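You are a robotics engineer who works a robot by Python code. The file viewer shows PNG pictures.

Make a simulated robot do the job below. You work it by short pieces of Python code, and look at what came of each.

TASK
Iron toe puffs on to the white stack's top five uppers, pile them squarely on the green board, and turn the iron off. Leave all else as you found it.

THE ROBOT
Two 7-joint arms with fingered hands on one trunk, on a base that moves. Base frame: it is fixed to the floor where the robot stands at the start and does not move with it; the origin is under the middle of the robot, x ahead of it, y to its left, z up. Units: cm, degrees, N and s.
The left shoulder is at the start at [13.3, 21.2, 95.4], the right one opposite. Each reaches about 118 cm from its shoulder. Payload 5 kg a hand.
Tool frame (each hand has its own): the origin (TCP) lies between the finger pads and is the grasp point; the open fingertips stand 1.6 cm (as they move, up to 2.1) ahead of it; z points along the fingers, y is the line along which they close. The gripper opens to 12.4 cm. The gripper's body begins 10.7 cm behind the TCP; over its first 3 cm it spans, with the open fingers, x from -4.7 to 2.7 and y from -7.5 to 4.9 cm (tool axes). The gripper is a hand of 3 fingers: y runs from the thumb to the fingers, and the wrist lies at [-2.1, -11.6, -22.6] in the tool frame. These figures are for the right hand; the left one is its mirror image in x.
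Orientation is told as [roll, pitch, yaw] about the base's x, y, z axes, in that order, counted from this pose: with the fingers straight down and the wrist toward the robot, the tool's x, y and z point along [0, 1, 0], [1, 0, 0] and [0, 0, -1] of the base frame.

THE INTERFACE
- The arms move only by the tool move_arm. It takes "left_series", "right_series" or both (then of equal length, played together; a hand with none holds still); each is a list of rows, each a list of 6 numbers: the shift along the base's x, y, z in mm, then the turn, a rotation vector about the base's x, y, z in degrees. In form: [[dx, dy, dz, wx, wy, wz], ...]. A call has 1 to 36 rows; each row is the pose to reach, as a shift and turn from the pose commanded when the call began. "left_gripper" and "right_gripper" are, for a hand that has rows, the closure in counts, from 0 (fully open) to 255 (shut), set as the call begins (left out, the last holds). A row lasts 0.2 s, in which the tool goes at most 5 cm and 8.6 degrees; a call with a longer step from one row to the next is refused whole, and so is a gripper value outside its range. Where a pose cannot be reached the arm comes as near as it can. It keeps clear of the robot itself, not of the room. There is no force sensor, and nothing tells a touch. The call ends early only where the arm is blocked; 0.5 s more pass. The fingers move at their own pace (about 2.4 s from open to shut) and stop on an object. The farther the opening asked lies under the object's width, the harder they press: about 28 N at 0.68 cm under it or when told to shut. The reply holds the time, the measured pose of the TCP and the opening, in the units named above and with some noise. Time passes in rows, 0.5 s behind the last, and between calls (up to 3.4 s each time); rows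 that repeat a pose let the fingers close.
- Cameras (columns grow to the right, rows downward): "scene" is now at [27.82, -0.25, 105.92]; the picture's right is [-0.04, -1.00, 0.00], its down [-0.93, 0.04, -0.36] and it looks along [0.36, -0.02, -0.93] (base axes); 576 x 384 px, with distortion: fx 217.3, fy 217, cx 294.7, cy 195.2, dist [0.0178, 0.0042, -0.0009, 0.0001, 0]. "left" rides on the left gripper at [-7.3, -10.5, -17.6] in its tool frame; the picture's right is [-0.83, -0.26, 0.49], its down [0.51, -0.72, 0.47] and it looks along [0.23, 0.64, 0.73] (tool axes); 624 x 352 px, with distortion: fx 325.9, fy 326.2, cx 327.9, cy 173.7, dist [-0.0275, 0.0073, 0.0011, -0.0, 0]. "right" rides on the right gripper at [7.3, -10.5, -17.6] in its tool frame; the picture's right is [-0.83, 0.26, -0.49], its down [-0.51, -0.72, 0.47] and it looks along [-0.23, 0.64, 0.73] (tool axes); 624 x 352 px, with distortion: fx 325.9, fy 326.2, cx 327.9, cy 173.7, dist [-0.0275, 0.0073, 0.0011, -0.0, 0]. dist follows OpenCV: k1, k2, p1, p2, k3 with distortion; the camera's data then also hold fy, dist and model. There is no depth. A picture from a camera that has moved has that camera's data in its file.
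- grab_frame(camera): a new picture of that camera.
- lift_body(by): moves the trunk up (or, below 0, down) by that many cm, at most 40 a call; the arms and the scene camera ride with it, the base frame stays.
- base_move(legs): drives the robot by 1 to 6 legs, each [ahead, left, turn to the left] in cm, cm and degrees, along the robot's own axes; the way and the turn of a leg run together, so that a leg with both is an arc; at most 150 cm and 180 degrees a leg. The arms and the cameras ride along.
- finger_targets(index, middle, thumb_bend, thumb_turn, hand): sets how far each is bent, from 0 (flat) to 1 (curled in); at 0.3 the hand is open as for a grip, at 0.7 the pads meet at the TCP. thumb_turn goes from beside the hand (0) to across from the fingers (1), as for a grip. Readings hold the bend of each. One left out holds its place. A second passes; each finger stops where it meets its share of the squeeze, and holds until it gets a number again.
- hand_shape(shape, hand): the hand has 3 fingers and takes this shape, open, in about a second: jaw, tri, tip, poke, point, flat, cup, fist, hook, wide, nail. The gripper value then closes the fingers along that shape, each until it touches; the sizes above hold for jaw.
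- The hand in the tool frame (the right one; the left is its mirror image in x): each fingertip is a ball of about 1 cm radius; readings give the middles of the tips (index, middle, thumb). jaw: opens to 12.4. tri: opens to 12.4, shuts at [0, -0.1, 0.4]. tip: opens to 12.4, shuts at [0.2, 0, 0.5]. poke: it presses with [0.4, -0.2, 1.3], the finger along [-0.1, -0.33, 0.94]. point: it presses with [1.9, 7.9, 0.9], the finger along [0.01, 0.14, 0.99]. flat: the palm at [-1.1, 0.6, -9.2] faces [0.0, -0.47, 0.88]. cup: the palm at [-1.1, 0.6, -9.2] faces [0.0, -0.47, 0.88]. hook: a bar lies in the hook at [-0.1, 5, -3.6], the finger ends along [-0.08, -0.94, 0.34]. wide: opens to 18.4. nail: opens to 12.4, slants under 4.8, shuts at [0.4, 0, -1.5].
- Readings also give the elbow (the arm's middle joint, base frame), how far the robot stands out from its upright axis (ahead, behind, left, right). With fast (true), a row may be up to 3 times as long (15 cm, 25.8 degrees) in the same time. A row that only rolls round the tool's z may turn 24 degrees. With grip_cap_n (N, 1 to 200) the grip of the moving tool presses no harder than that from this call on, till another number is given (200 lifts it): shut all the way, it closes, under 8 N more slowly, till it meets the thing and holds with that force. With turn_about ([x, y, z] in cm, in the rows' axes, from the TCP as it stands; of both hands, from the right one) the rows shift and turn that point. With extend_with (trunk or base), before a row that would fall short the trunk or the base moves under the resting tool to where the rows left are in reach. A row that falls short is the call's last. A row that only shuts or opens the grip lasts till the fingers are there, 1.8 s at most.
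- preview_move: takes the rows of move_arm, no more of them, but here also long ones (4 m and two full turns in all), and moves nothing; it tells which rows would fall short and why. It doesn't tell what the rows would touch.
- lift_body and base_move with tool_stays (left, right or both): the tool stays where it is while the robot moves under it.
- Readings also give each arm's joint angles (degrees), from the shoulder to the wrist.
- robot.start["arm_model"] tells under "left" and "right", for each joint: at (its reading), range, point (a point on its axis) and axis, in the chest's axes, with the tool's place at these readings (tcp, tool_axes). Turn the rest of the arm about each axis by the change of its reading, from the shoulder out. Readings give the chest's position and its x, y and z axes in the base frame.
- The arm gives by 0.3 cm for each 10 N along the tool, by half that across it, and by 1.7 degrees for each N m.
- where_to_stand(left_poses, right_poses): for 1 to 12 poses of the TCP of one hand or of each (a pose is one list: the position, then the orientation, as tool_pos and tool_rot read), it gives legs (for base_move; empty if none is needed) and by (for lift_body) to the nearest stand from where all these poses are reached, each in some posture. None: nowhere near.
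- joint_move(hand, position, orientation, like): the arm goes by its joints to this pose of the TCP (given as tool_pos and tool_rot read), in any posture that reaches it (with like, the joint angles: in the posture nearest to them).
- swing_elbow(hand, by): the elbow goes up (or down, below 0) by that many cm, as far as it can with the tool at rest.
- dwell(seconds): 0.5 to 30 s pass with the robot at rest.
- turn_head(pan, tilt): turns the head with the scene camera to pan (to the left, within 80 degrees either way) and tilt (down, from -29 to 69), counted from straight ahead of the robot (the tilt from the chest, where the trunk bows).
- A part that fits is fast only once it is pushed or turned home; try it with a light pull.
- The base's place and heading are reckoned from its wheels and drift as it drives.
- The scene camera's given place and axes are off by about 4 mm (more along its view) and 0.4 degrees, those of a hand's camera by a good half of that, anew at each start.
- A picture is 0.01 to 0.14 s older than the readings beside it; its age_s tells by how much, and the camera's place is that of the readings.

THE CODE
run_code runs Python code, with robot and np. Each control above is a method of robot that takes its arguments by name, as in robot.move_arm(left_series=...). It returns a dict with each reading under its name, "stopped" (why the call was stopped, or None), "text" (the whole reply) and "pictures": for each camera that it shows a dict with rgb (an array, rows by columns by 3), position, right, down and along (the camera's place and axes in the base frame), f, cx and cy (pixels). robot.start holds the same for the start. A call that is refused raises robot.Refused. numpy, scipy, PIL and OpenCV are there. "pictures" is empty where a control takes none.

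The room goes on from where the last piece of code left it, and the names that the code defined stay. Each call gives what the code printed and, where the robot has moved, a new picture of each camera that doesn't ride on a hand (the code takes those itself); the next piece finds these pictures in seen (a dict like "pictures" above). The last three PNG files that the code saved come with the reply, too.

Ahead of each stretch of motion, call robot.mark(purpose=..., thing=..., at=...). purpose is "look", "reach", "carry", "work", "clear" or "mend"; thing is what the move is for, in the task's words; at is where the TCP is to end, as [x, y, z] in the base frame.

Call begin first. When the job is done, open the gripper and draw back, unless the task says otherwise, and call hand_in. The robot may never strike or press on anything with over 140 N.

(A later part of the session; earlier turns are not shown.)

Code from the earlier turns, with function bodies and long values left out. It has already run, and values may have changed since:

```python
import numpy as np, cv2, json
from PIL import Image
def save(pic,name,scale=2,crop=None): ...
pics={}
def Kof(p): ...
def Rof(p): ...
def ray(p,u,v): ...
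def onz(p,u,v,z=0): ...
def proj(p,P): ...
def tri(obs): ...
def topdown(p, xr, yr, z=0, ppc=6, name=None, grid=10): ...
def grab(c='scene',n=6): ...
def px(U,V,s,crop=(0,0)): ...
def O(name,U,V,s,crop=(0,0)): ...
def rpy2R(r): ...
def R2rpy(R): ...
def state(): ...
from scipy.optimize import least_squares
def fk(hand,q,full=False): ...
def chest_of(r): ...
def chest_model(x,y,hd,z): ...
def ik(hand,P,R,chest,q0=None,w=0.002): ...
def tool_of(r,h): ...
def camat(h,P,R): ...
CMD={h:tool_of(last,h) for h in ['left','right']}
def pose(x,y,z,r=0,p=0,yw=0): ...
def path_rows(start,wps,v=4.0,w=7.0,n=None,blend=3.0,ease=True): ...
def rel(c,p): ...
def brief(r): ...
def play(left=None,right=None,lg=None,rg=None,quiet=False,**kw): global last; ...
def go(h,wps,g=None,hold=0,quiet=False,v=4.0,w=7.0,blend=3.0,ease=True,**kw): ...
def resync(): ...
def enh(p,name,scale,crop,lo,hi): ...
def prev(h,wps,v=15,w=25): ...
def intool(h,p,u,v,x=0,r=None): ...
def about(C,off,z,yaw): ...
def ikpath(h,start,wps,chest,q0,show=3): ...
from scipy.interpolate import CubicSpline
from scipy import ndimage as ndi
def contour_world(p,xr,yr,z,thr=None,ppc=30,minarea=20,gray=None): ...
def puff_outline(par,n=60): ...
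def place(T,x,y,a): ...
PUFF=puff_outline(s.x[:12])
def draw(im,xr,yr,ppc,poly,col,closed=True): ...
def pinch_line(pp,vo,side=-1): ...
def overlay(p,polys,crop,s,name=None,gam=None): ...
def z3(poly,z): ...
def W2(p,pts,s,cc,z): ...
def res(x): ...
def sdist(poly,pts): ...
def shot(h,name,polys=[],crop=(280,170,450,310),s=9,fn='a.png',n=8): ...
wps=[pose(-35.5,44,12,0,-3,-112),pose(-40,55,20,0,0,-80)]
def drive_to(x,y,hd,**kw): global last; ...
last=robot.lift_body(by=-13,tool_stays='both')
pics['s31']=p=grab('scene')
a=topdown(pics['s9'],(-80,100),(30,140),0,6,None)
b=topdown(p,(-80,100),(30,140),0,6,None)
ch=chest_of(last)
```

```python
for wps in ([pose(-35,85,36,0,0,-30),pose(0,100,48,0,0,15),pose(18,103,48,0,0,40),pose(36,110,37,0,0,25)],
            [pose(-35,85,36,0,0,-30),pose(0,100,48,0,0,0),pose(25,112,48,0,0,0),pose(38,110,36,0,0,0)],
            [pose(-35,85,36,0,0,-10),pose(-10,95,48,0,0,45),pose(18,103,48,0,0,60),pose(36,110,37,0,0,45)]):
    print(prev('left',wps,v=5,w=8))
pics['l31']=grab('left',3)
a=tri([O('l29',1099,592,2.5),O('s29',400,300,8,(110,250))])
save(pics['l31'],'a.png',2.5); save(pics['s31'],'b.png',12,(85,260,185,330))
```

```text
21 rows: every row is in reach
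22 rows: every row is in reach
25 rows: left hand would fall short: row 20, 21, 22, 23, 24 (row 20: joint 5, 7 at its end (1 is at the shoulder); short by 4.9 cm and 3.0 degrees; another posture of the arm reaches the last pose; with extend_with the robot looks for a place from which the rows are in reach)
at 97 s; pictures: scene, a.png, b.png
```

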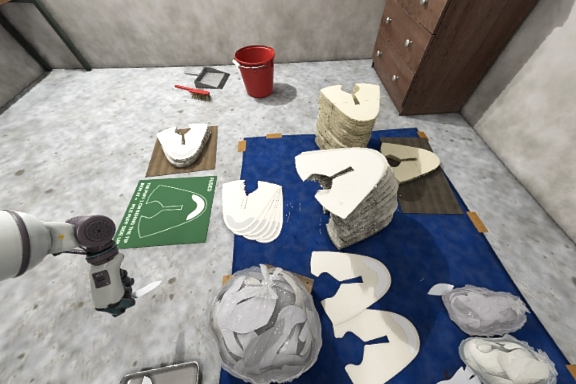

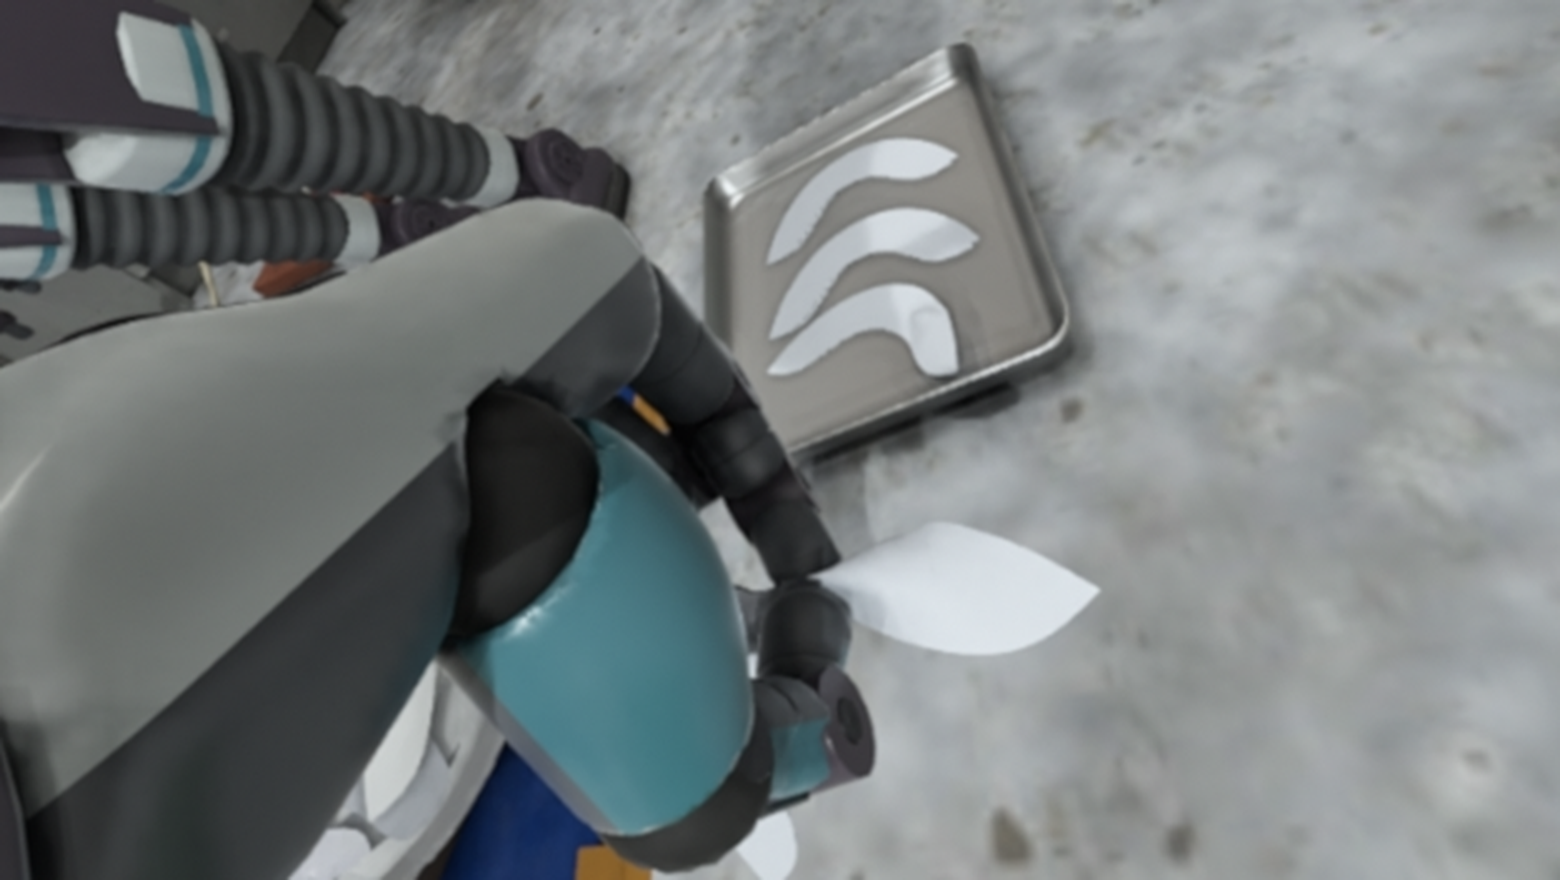

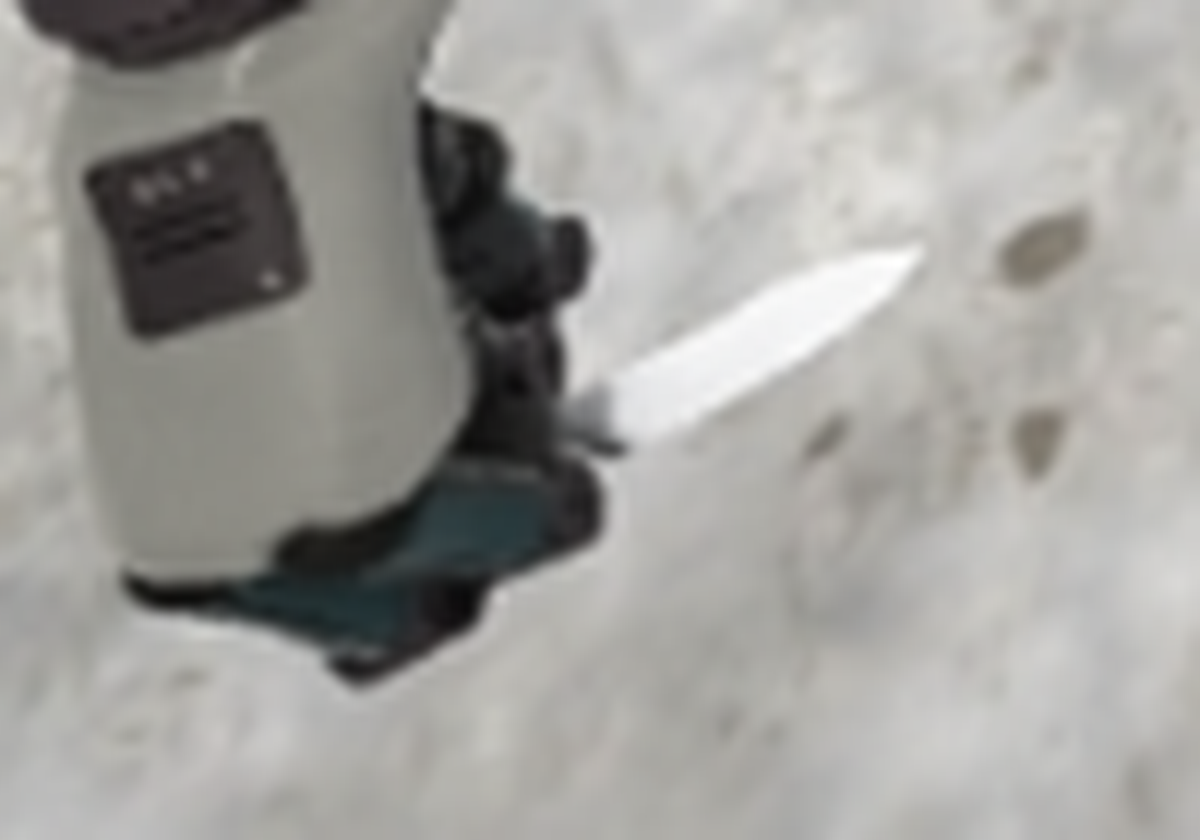

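```python
robot.mark(purpose="carry",thing="toe puff",at=[20,107,48])
go('left',[pose(-35,85,36,0,0,-30),pose(0,100,48,0,0,10),pose(20,107,48,0,0,35)],blend=8)
pics['l32']=p=grab('left'); save(p,'a.png',2.5); pics['s32']=grab('scene'); save(pics['s32'],'b.png',7,(250,90,430,260))
topdown(p,(5,50),(85,125),35,25,'c.png',grid=5)
```

```text
left [19.86, 107.02, 47.8] [-0.1, 0.1, 34.9] w 0.0 q [87.9, 11.7, -32.5, 97.5, -139.2, 87.3, 172.4] cmd-err [-0.14  0.02 -0.2 ]
right [60.07, 27.82, 21.83] [0.1, -0.1, -54.1] w 9.6 q [-17.5, 14.5, 25.1, 132.9, 2.9, -98.7, 133.8] cmd-err [ 0.    0.   -0.03]
t 103.0 base [8.22, 22.49, 85.6] chest [9.4, 37.69, 83.95] stopped None
at 103 s; pictures: scene, a.png, b.png, c.png
```

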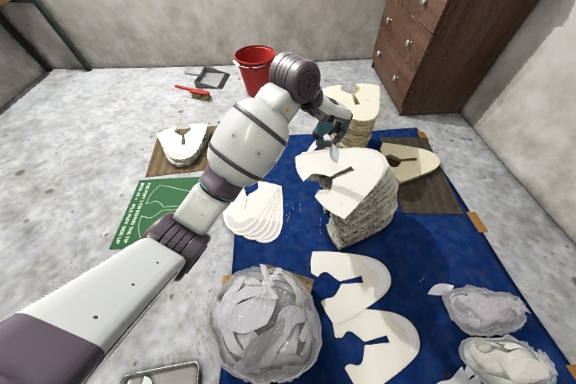

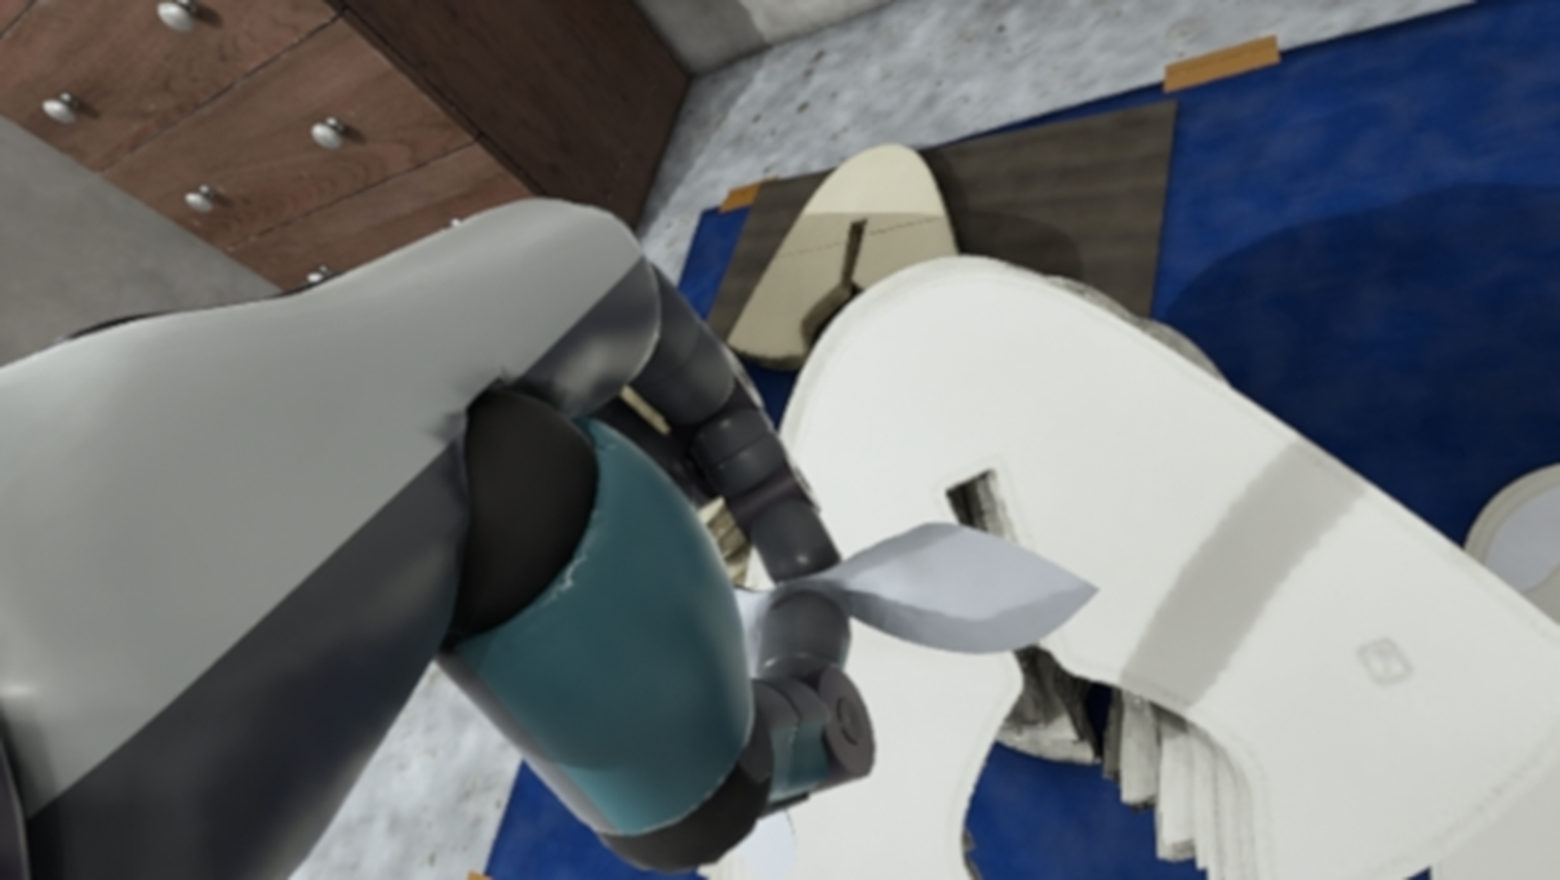

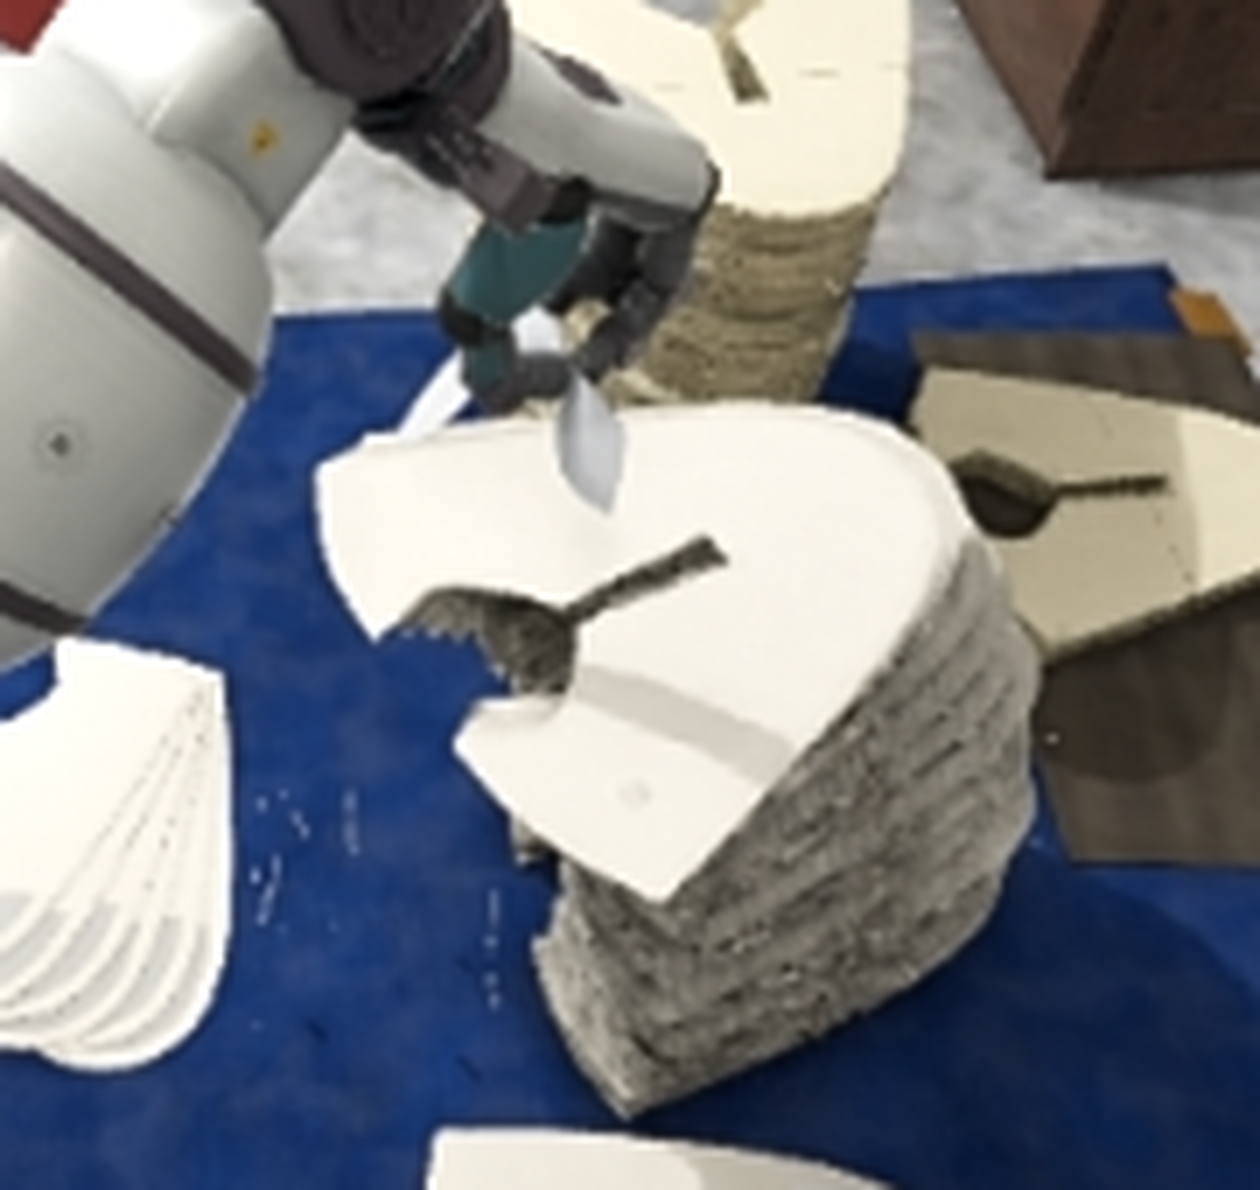

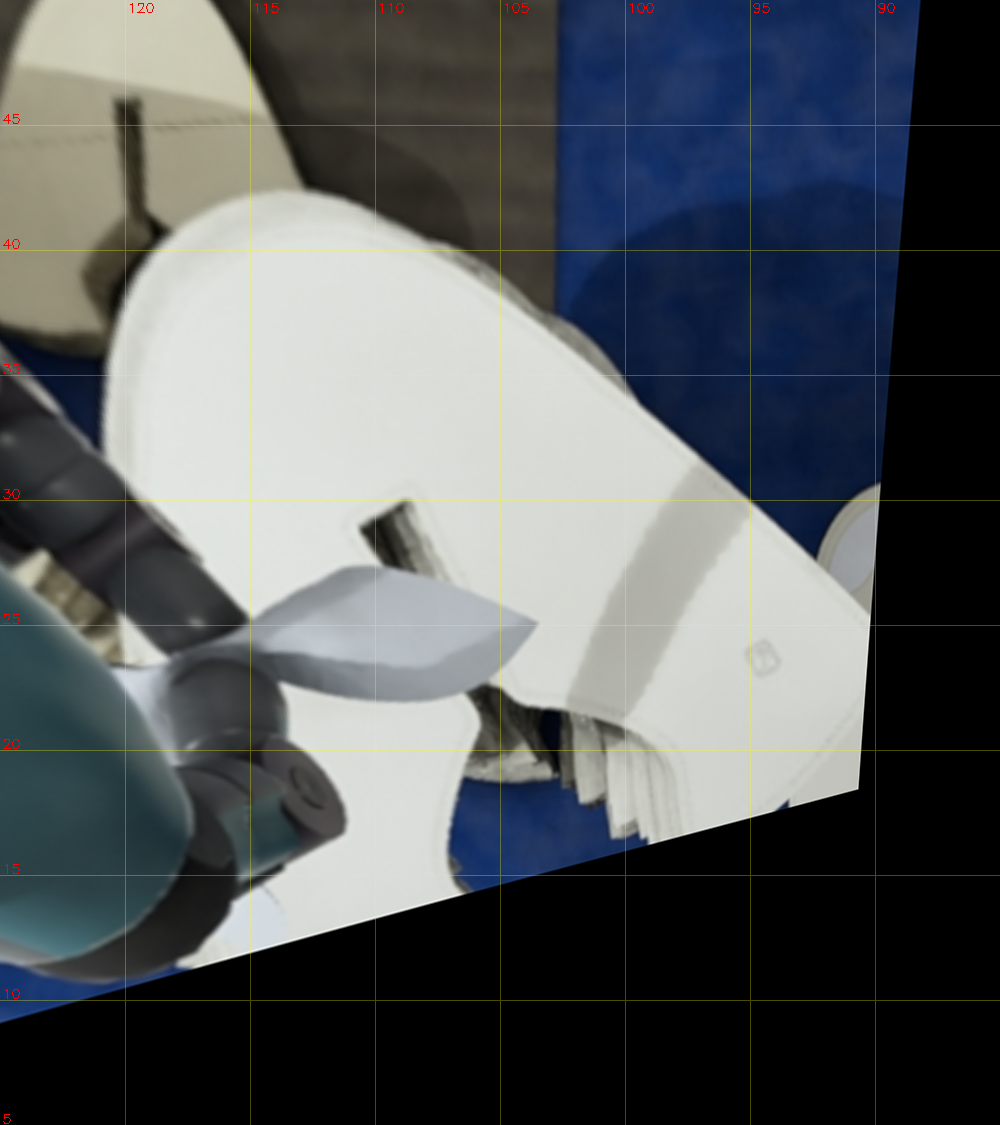

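```python
cs32=(250,90)
print('stamp',tri([O('l32',1385,661,2.5),O('s32',636,794,7,cs32),O('r6',160,173,2.5),O('l6',1073,213,2.5)]))
print('stamp hands',tri([O('l32',1385,661,2.5),O('l6',1073,213,2.5)]))
print('slit a',tri([O('l32',946,491,2.5),O('s32',707,535,7,cs32),O('r6',340,65,2.5),O('l6',991,101,2.5)]))
print('slit b',tri([O('l32',995,469,2.5),O('s32',728,560,7,cs32),O('r6',346,87,2.5),O('l6',1014,99,2.5)]))
P,Rl=tool_of(last,'left')
t,e=tri([O('l32',1098,589,2.5),O('s32',610,514,7,cs32)]); print('short tip',t,e,Rl.T@(t-P))
# board print: centre line of the outline
im=topdown(pics['l7'],(-70,-33),(95,132),0.5,30,None,grid=0)
xr,yr=(-70,-33),(95,132)
def upper_outline(par,n=40):
    Wc,Uc,Wi,Ui,Ws,Us,Wn,Un=par[:8]
    # side: half-width as spline of sqrt(u)
    us=np.array([0,1.0,3,6,11,18,Uc]); s=CubicSpline(np.sqrt(us),np.r_[0,par[8:13],Wc]); t=np.linspace(0,np.sqrt(Uc),n)
    side=np.c_[-t**2,s(t)]
    t=np.linspace(0,1,12)[1:]; heel=np.c_[-(Uc+(Ui-Uc)*t+par[13]*4*t*(1-t)),Wc+(Wi-Wc)*t]
    uu=np.linspace(Ui,Un,6); s=CubicSpline(uu[::-1],np.r_[Wi,par[14:18],Wn][::-1]); t=np.linspace(Ui,Un,20)[1:]
    col=np.c_[-t,s(t)]
    t=np.linspace(0,1,8)[1:]; sl=np.c_[-(Un+(Us-Un)*t),Wn+(Ws-Wn)*t]
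    h=np.r_[side,heel,col,sl,[[-Us,0]]]
    return np.r_[h,h[-2:0:-1]*[1,-1]]
up0=np.array([15.5,27.5,3.6,30.8,1.3,12.3,0.8,21.5, 3.2,5.6,7.6,9.9,12.5, 0.9, 4.4,5.1,4.7,3.0])
g=im[...,0].astype(float); m=(g>125); yy,xx=np.nonzero(m); pts=np.c_[xr[1]-yy/30,yr[1]-xx/30]; wts=g[yy,xx]-125
x0=np.r_[up0,-36.4,114.7,5.2]
d0=sdist(place(upper_outline(up0),*x0[-3:]),pts[::6]); sel=abs(d0)<0.55; P6=pts[::6][sel]
s=least_squares(lambda x:sdist(place(upper_outline(x[:-3]),*x[-3:]),P6),x0,loss='soft_l1',f_scale=0.2,max_nfev=30); print(s.x)
UPpar=s.x[:-3]; UP=upper_outline(UPpar); BOARD=s.x[-3:]
draw(im,xr,yr,30,place(UP,*BOARD),(255,0,0)); draw(im,xr,yr,30,place(PUFF+[-1,0],*BOARD),(0,0,255)); Image.fromarray(im).save('a.png')
p=pics['l32']; im=topdown(p,(12,46),(88,124),35,36,None,grid=0).astype(float).mean(2); b=ndi.gaussian_filter(im,2)-ndi.gaussian_filter(im,14)
Image.fromarray(np.clip(128+b*18,0,255).astype(np.uint8)).save('b.png')
```

```text
stamp (array([23.96, 94.39, 35.14]), [array([ 1.5, -3.7]), array([-2. , -0.7]), array([0.8, 1.4]), array([ 0.8, -0.9])])
stamp hands (array([23.73, 94.47, 35.04]), [array([ 0.1, -0.7]), array([-0.3,  0.2])])
slit a (array([ 29.25, 110.48,  35.22]), [array([ 1. , -3.8]), array([-2.2, -0.7]), array([0.3, 2.1]), array([ 0.6, -1.1])])
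slit b (array([ 30.27, 108.55,  35.21]), [array([-0.4, -3. ]), array([-1.7, -0.2]), array([-0.1,  1.5]), array([ 0.6, -1.1])])
short tip [ 21.76 100.39  46.86] [array([-0.3, -7. ]), array([-1.4,  0.4])] [-6.53 -2.23  0.96]
[ 15.51  27.2    3.69  30.67   1.26  12.23   0.83  21.44   3.64   5.6    7.47   9.94  12.55   1.15   4.36   5.04   4.58   2.95 -36.48 114.89   4.59]
at 103 s; pictures: a.png, b.png
```

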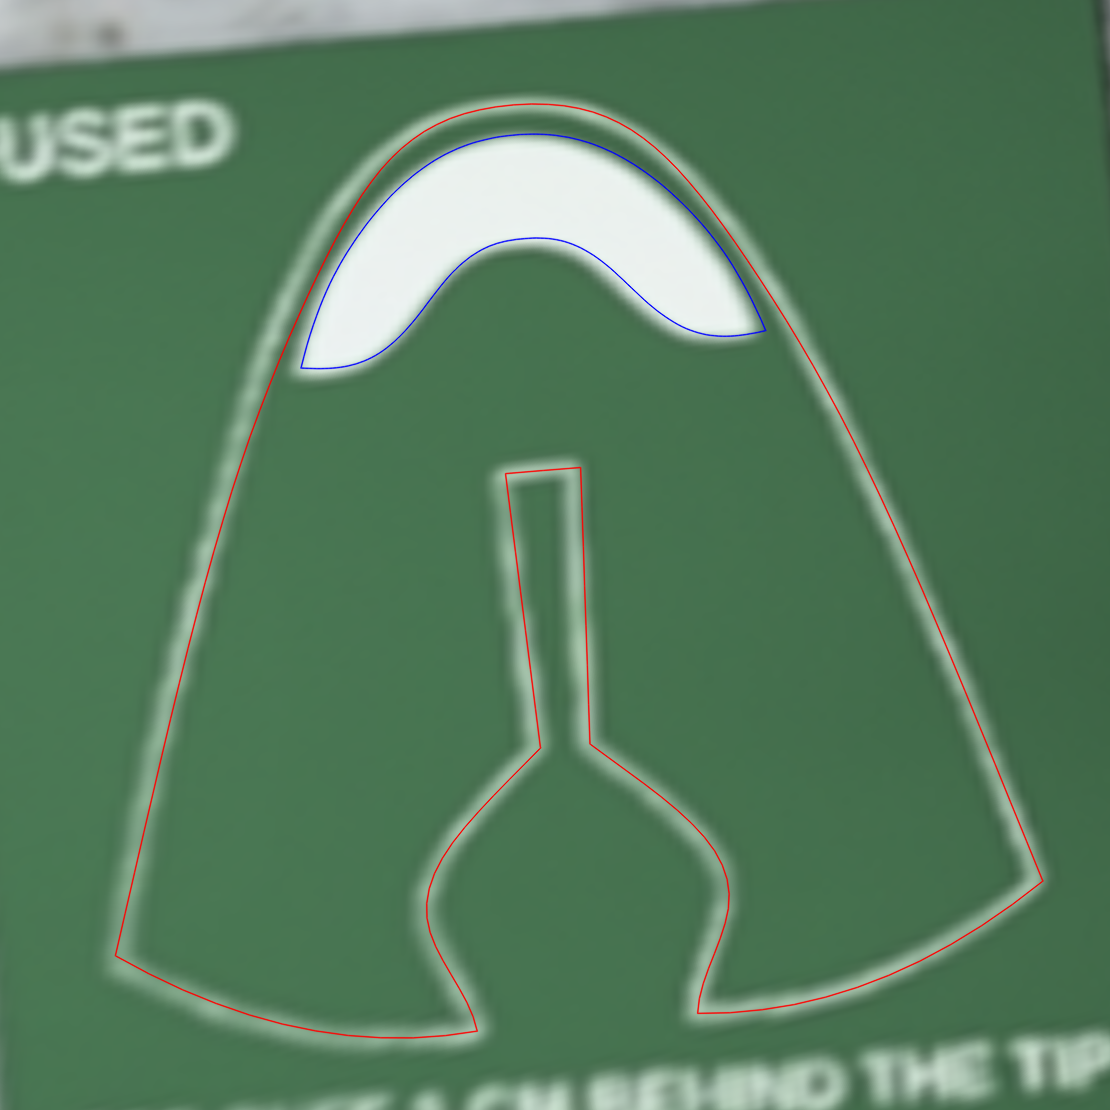

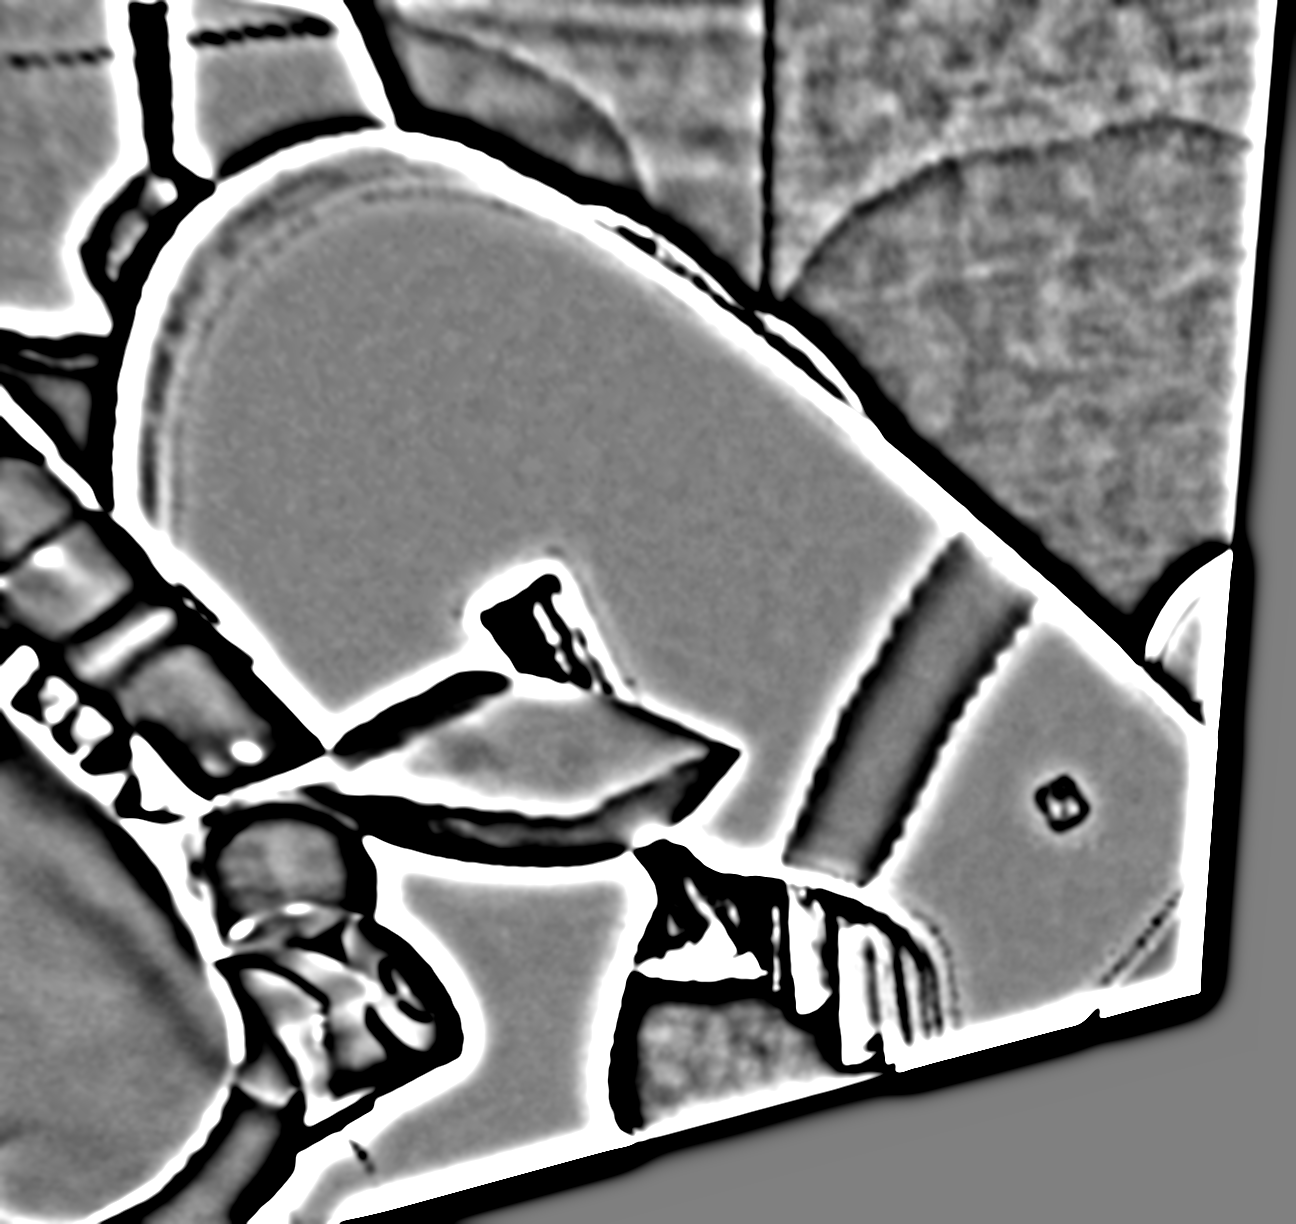

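```python
x=np.r_[UPpar,BOARD]
for it in range(3):
    cand=pts[::5]; d0=sdist(place(upper_outline(x[:-3]),*x[-3:]),cand); dp=sdist(place(PUFF+[-1,0],*x[-3:]),cand)
    P6=cand[(abs(d0)<0.8)&(dp>0.35)]
    x=least_squares(lambda x:sdist(place(upper_outline(x[:-3]),*x[-3:]),P6),x,loss='soft_l1',f_scale=0.3,max_nfev=20).x
print(x); UPpar=x[:-3]; UP=upper_outline(UPpar); BOARD=x[-3:]
xr,yr=(-70,-33),(95,132); im=topdown(pics['l7'],xr,yr,0.5,30,None,grid=0)
draw(im,xr,yr,30,place(UP,*BOARD),(255,0,0)); draw(im,xr,yr,30,place(PUFF+[-1,0],*BOARD),(0,0,255)); Image.fromarray(im).save('a.png')
def hp(p,xr,yr,z,ppc,gain=14,s1=1.5,s2=12,thr=170):
    g=topdown(p,xr,yr,z,ppc,None,grid=0).astype(float).mean(2); m=ndi.binary_erosion(g>thr,iterations=3).astype(float)
    bg=ndi.gaussian_filter(g*m,s2)/(ndi.gaussian_filter(m,s2)+1e-6)
    b=np.where(m>0,150+(ndi.gaussian_filter(g,s1)-bg)*gain,g*0.5)
    return np.repeat(np.clip(b,0,255).astype(np.uint8)[...,None],3,2).copy()
xr,yr=(12,46),(88,124); im=hp(pics['l32'],xr,yr,35.05,36); 
UPP=np.array([39.9,115.8,29.0]); draw(im,xr,yr,36,place(UP,*UPP),(255,0,0)); Image.fromarray(im).save('b.png')
```

```text
[ 15.41  27.33   3.61  30.66   1.17  12.21   0.84  21.43   3.75   5.95   7.92  10.06  12.61   1.14   4.29   4.95   4.5    2.9  -36.5  115.2    5.05]
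at 103 s; pictures: a.png, b.png
```

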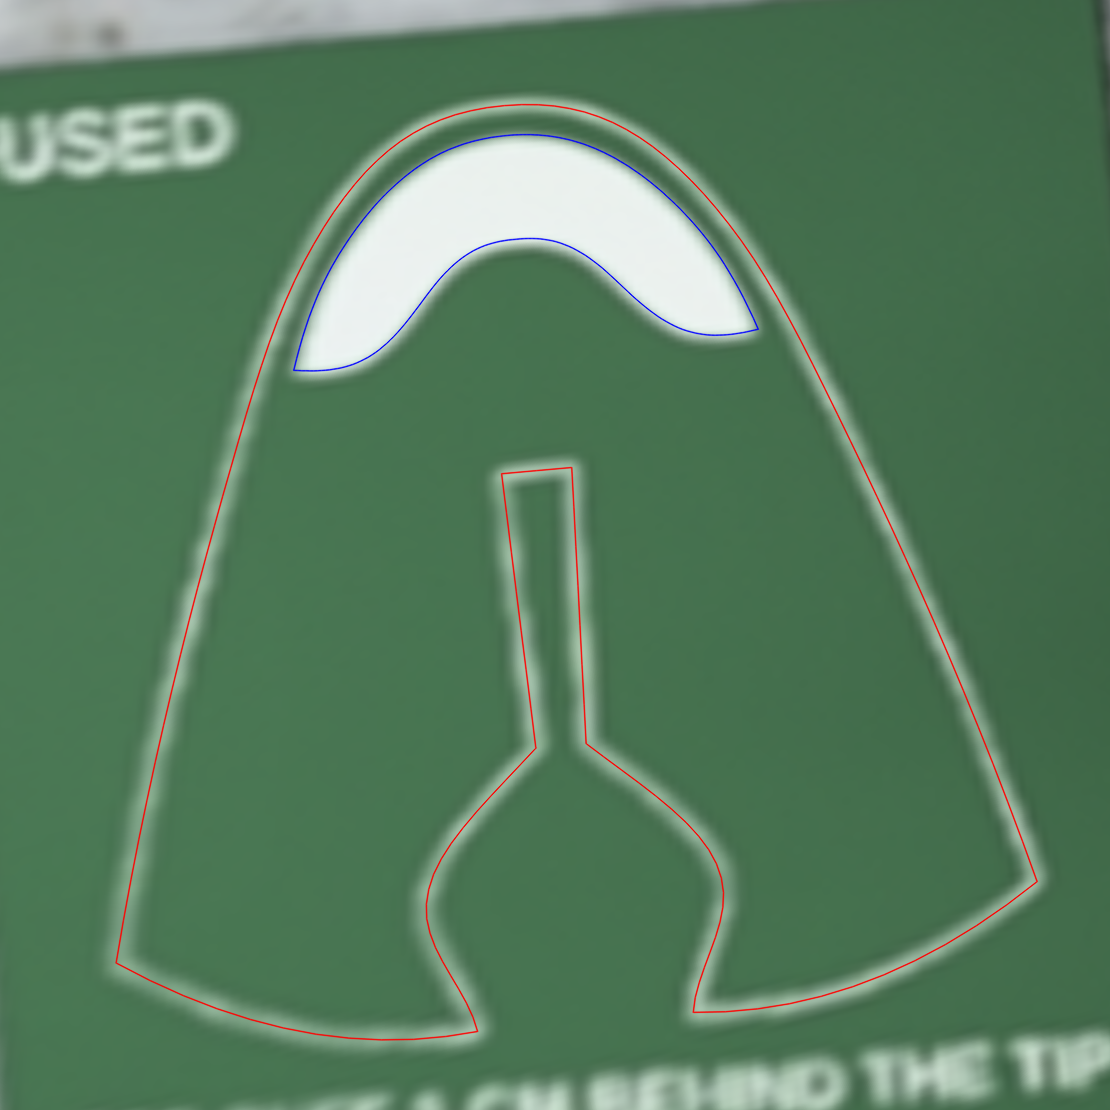

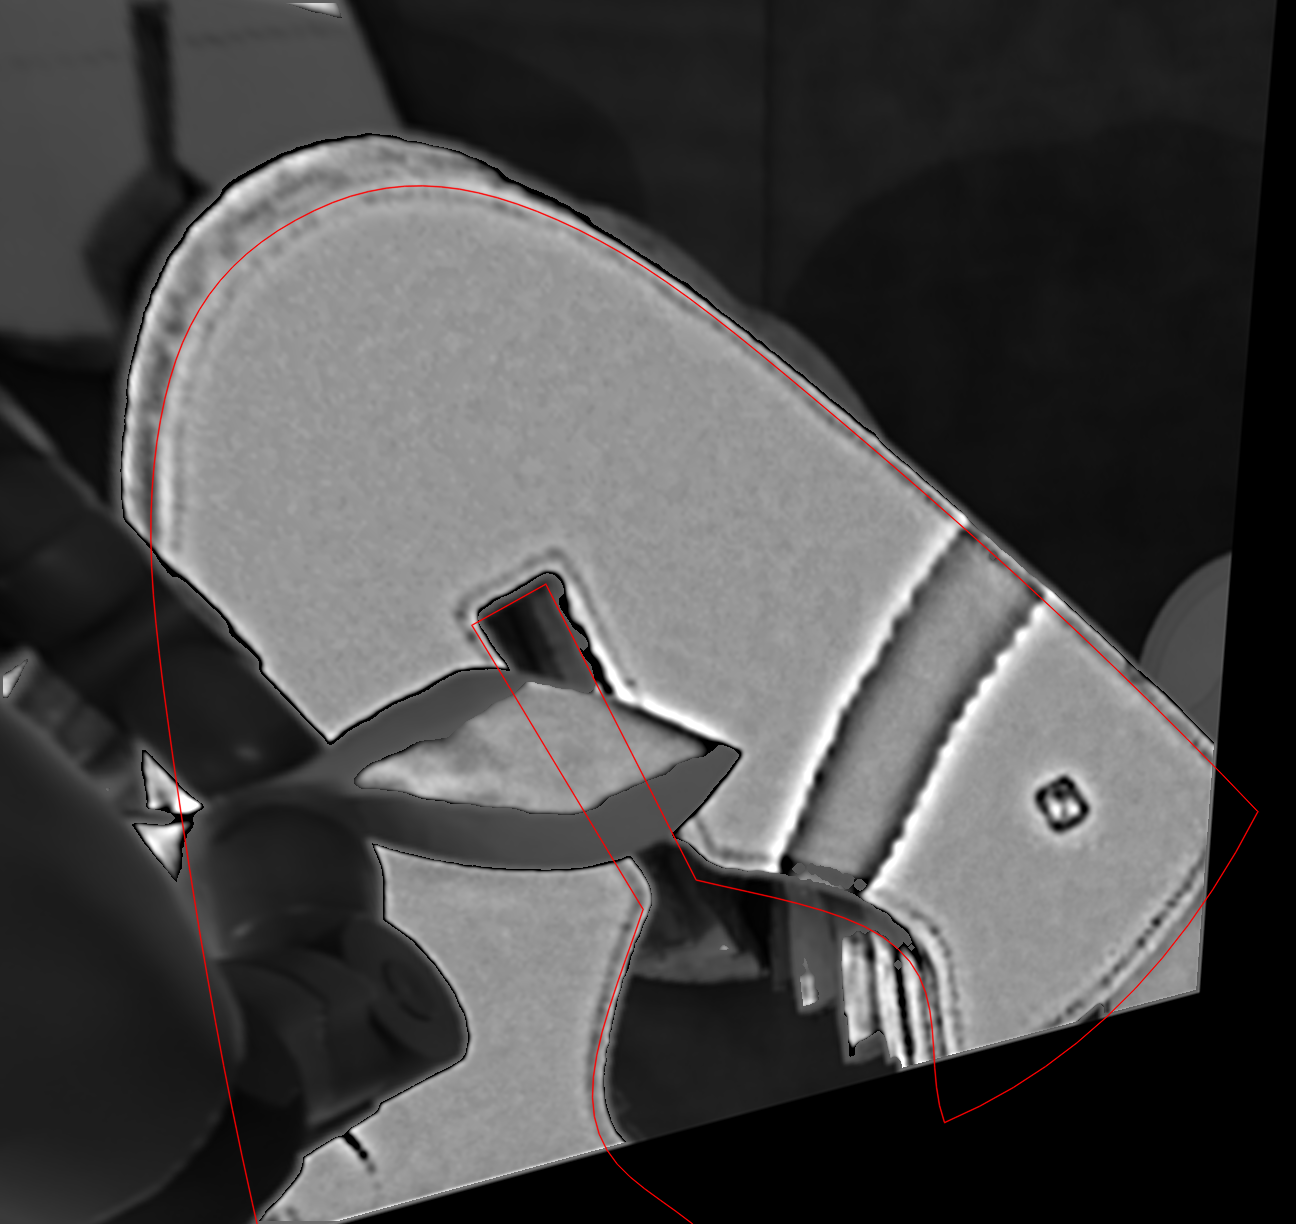

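```python
def resample(poly,step=0.15):
    q=np.r_[poly,poly[:1]]; s=np.r_[0,np.cumsum(np.linalg.norm(np.diff(q,axis=0),axis=1))]; t=np.arange(0,s[-1],step)
    return np.c_[np.interp(t,s,q[:,0]),np.interp(t,s,q[:,1])]
def normals(poly):
    t=np.roll(poly,-2,0)-np.roll(poly,2,0); t/=np.linalg.norm(t,axis=1)[:,None]; n=np.c_[t[:,1],-t[:,0]]
    if np.mean(sdist(poly,poly[::10]+0.1*n[::10]))<0: n=-n
    return n
UPs=resample(UP); UPn=normals(UPs)
def sample(p,g,W,z):
    uv=proj(p,z3(W,z)); return ndi.map_coordinates(g,[uv[:,1],uv[:,0]],order=3,cval=0,prefilter=False)
def fit_stitch(p,x0,z,rng=(0.7,0.7,2.0),inset=0.38,thr=150,sel=None):
    g=ndi.spline_filter(p['rgb'].astype(float).mean(2))
    S=UPs if sel is None else UPs[sel]; N=UPn if sel is None else UPn[sel]
    def score(x):
        c=sample(p,g,place(S-N*inset,*x),z); a=sample(p,g,place(S-N*(inset+0.25),*x),z); b=sample(p,g,place(S-N*(inset-0.17),*x),z)
        ok=(a>thr)&(abs(a-c)<14); return -np.sum(np.clip(np.minimum(a-c,np.maximum(b-c,0)+1.5),-2,4)*ok)
    best=np.array(x0,float); c0=place(np.array([[-12.,0]]),*x0)[0]
    def par(dx,dy,da): 
        a=x0[2]+da; return np.r_[c0+[dx,dy]+12*np.array([np.cos(np.radians(a)),np.sin(np.radians(a))]),a]
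    G=[(score(par(dx,dy,da)),dx,dy,da) for dx in np.arange(-rng[0],rng[0]+.01,.1) for dy in np.arange(-rng[1],rng[1]+.01,.1) for da in np.arange(-rng[2],rng[2]+.01,.5)]
    G.sort(); b=G[0]
    G2=sorted([(score(par(b[1]+dx,b[2]+dy,b[3]+da)),b[1]+dx,b[2]+dy,b[3]+da) for dx in np.arange(-.09,.1,.03) for dy in np.arange(-.09,.1,.03) for da in np.arange(-.45,.5,.15)])
    return par(*G2[0][1:]),G2[0][0],np.median([g_[0] for g_ in G])
for z in (34.8,35.05,35.3):
    print(z,fit_stitch(pics['l32'],UPP,z))
UPP,_,_=fit_stitch(pics['l32'],UPP,35.05)
im=hp(pics['l32'],xr,yr,35.05,36); draw(im,xr,yr,36,place(UP,*UPP),(255,0,0)); Image.fromarray(im).save('b.png')
# long tip of the held puff from two scene pictures, in the tool frame
def toolpic(p,P,R):
    q=dict(p); q['position']=R.T@(p['position']-P); q['right'],q['down'],q['along']=Rof(p)@R; return q
a=toolpic(pics['s31'],np.array([-41.22,68.77,20.03]),rpy2R([-0.1,0.1,-69.1])); b=toolpic(pics['s32'],P,Rl); c=toolpic(pics['s29'],np.array([-39.91,55.04,19.87]),rpy2R([-0.2,0.2,-79.7]))
print(tri([(a,)+px(925,243,12,(85,260)),(b,)+px(398,432,7,cs32),(c,)+px(592,226,8,(110,250))]))
```

```text
34.8 (array([ 40.24, 115.9 ,  29.85]), np.float64(-1302.6947957523444), np.float64(-202.13211150338225))
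35.05 (array([ 40.04, 116.1 ,  30.5 ]), np.float64(-1033.4176223032464), np.float64(-240.64668396295235))
35.3 (array([ 39.85, 115.43,  29.15]), np.float64(-885.761431951001), np.float64(-270.7999889906166))
(array([ 6.8 , -3.73,  5.61]), [array([-0.5,  1.5]), array([-2.3, -0.3]), array([-0.8,  0.7])])
at 103 s; pictures: b.png
```

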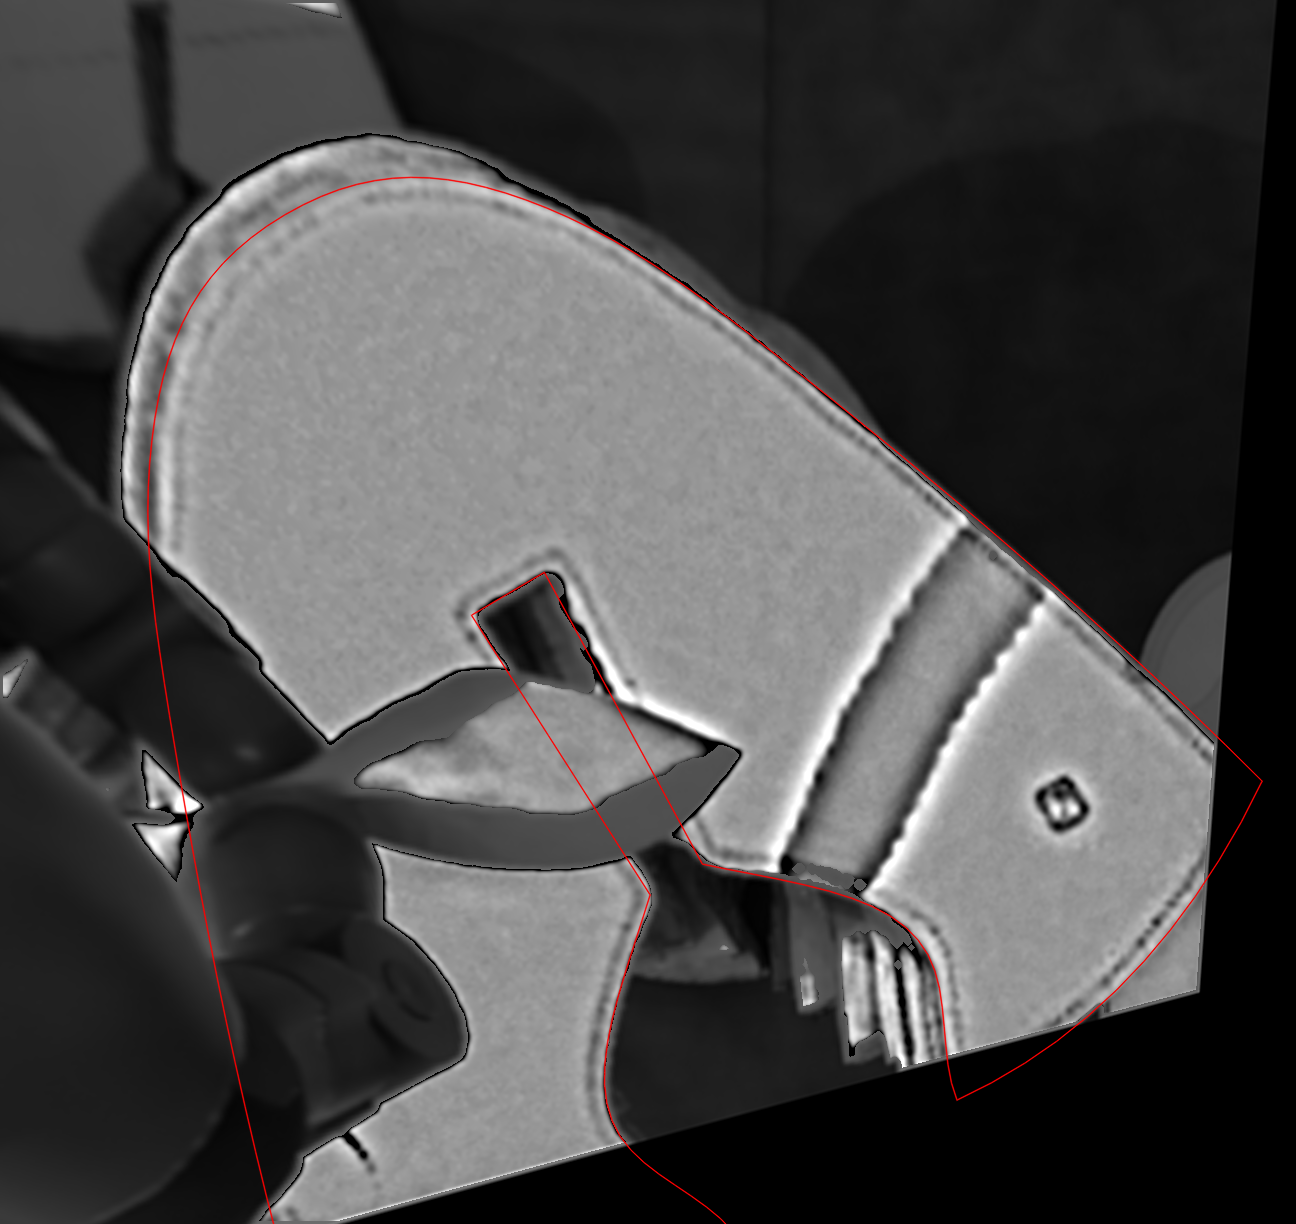

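```python
UPP=np.array([40.12,115.87,29.8]); ZS=35.0
PT=np.r_[place(np.array([[-1.,0]]),*UPP)[0],UPP[2]]; print('puff target',PT)
cen=place(np.array([[-2.6,-2.7]]),*PT)[0]; R=rpy2R([0,0,18]); P=np.r_[cen,ZS+0.1]-R@np.array([-0.43,-0.3,0]); print(P)
side=R[:,0]
wps=[(P+side*3.5+[-3,-1,9],R),(P+side*3.5+[0,0,6],R),(P+side*0.5+[0,0,1.6],R),(P+[0,0,0.3],R)]
print(prev('left',wps,v=3,w=8))
robot.mark(purpose="carry",thing="toe puff",at=[float(v) for v in P])
rows=path_rows(CMD['left'],wps[:2],v=3.5)+path_rows(wps[1],wps[2:],v=1.2,blend=0.5)
play(left=rows)
pl=[(z3(place(UP,*UPP),ZS),(0,0,255)),(z3(place(PUFF,*PT),ZS+0.1),(255,0,0))]
shot('left','l33',pl,crop=(240,100,520,352),s=5,n=4); pics['s33']=grab('scene'); overlay(pics['s33'],pl,(310,110,420,220),11,'b.png');
```

```text
puff target [ 39.25 115.37  29.8 ]
[ 38.49 112.24  35.1 ]
10 rows: every row is in reach
left [38.48, 112.4, 35.33] [-0.1, 0.1, 18.2] w 0.0 q [100.3, -1.4, -51.4, 59.2, -126.3, 63.6, 153.5] cmd-err [-0.01  0.16 -0.07]
right [60.07, 27.81, 21.82] [0.1, -0.1, -54.1] w 9.6 q [-17.5, 14.4, 25.1, 132.9, 2.9, -98.7, 133.8] cmd-err [ 0.   -0.01 -0.04]
t 106.5 base [8.23, 22.49, 85.6] chest [9.41, 37.7, 83.94] stopped None
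at 107 s; pictures: scene, a.png, b.png
```

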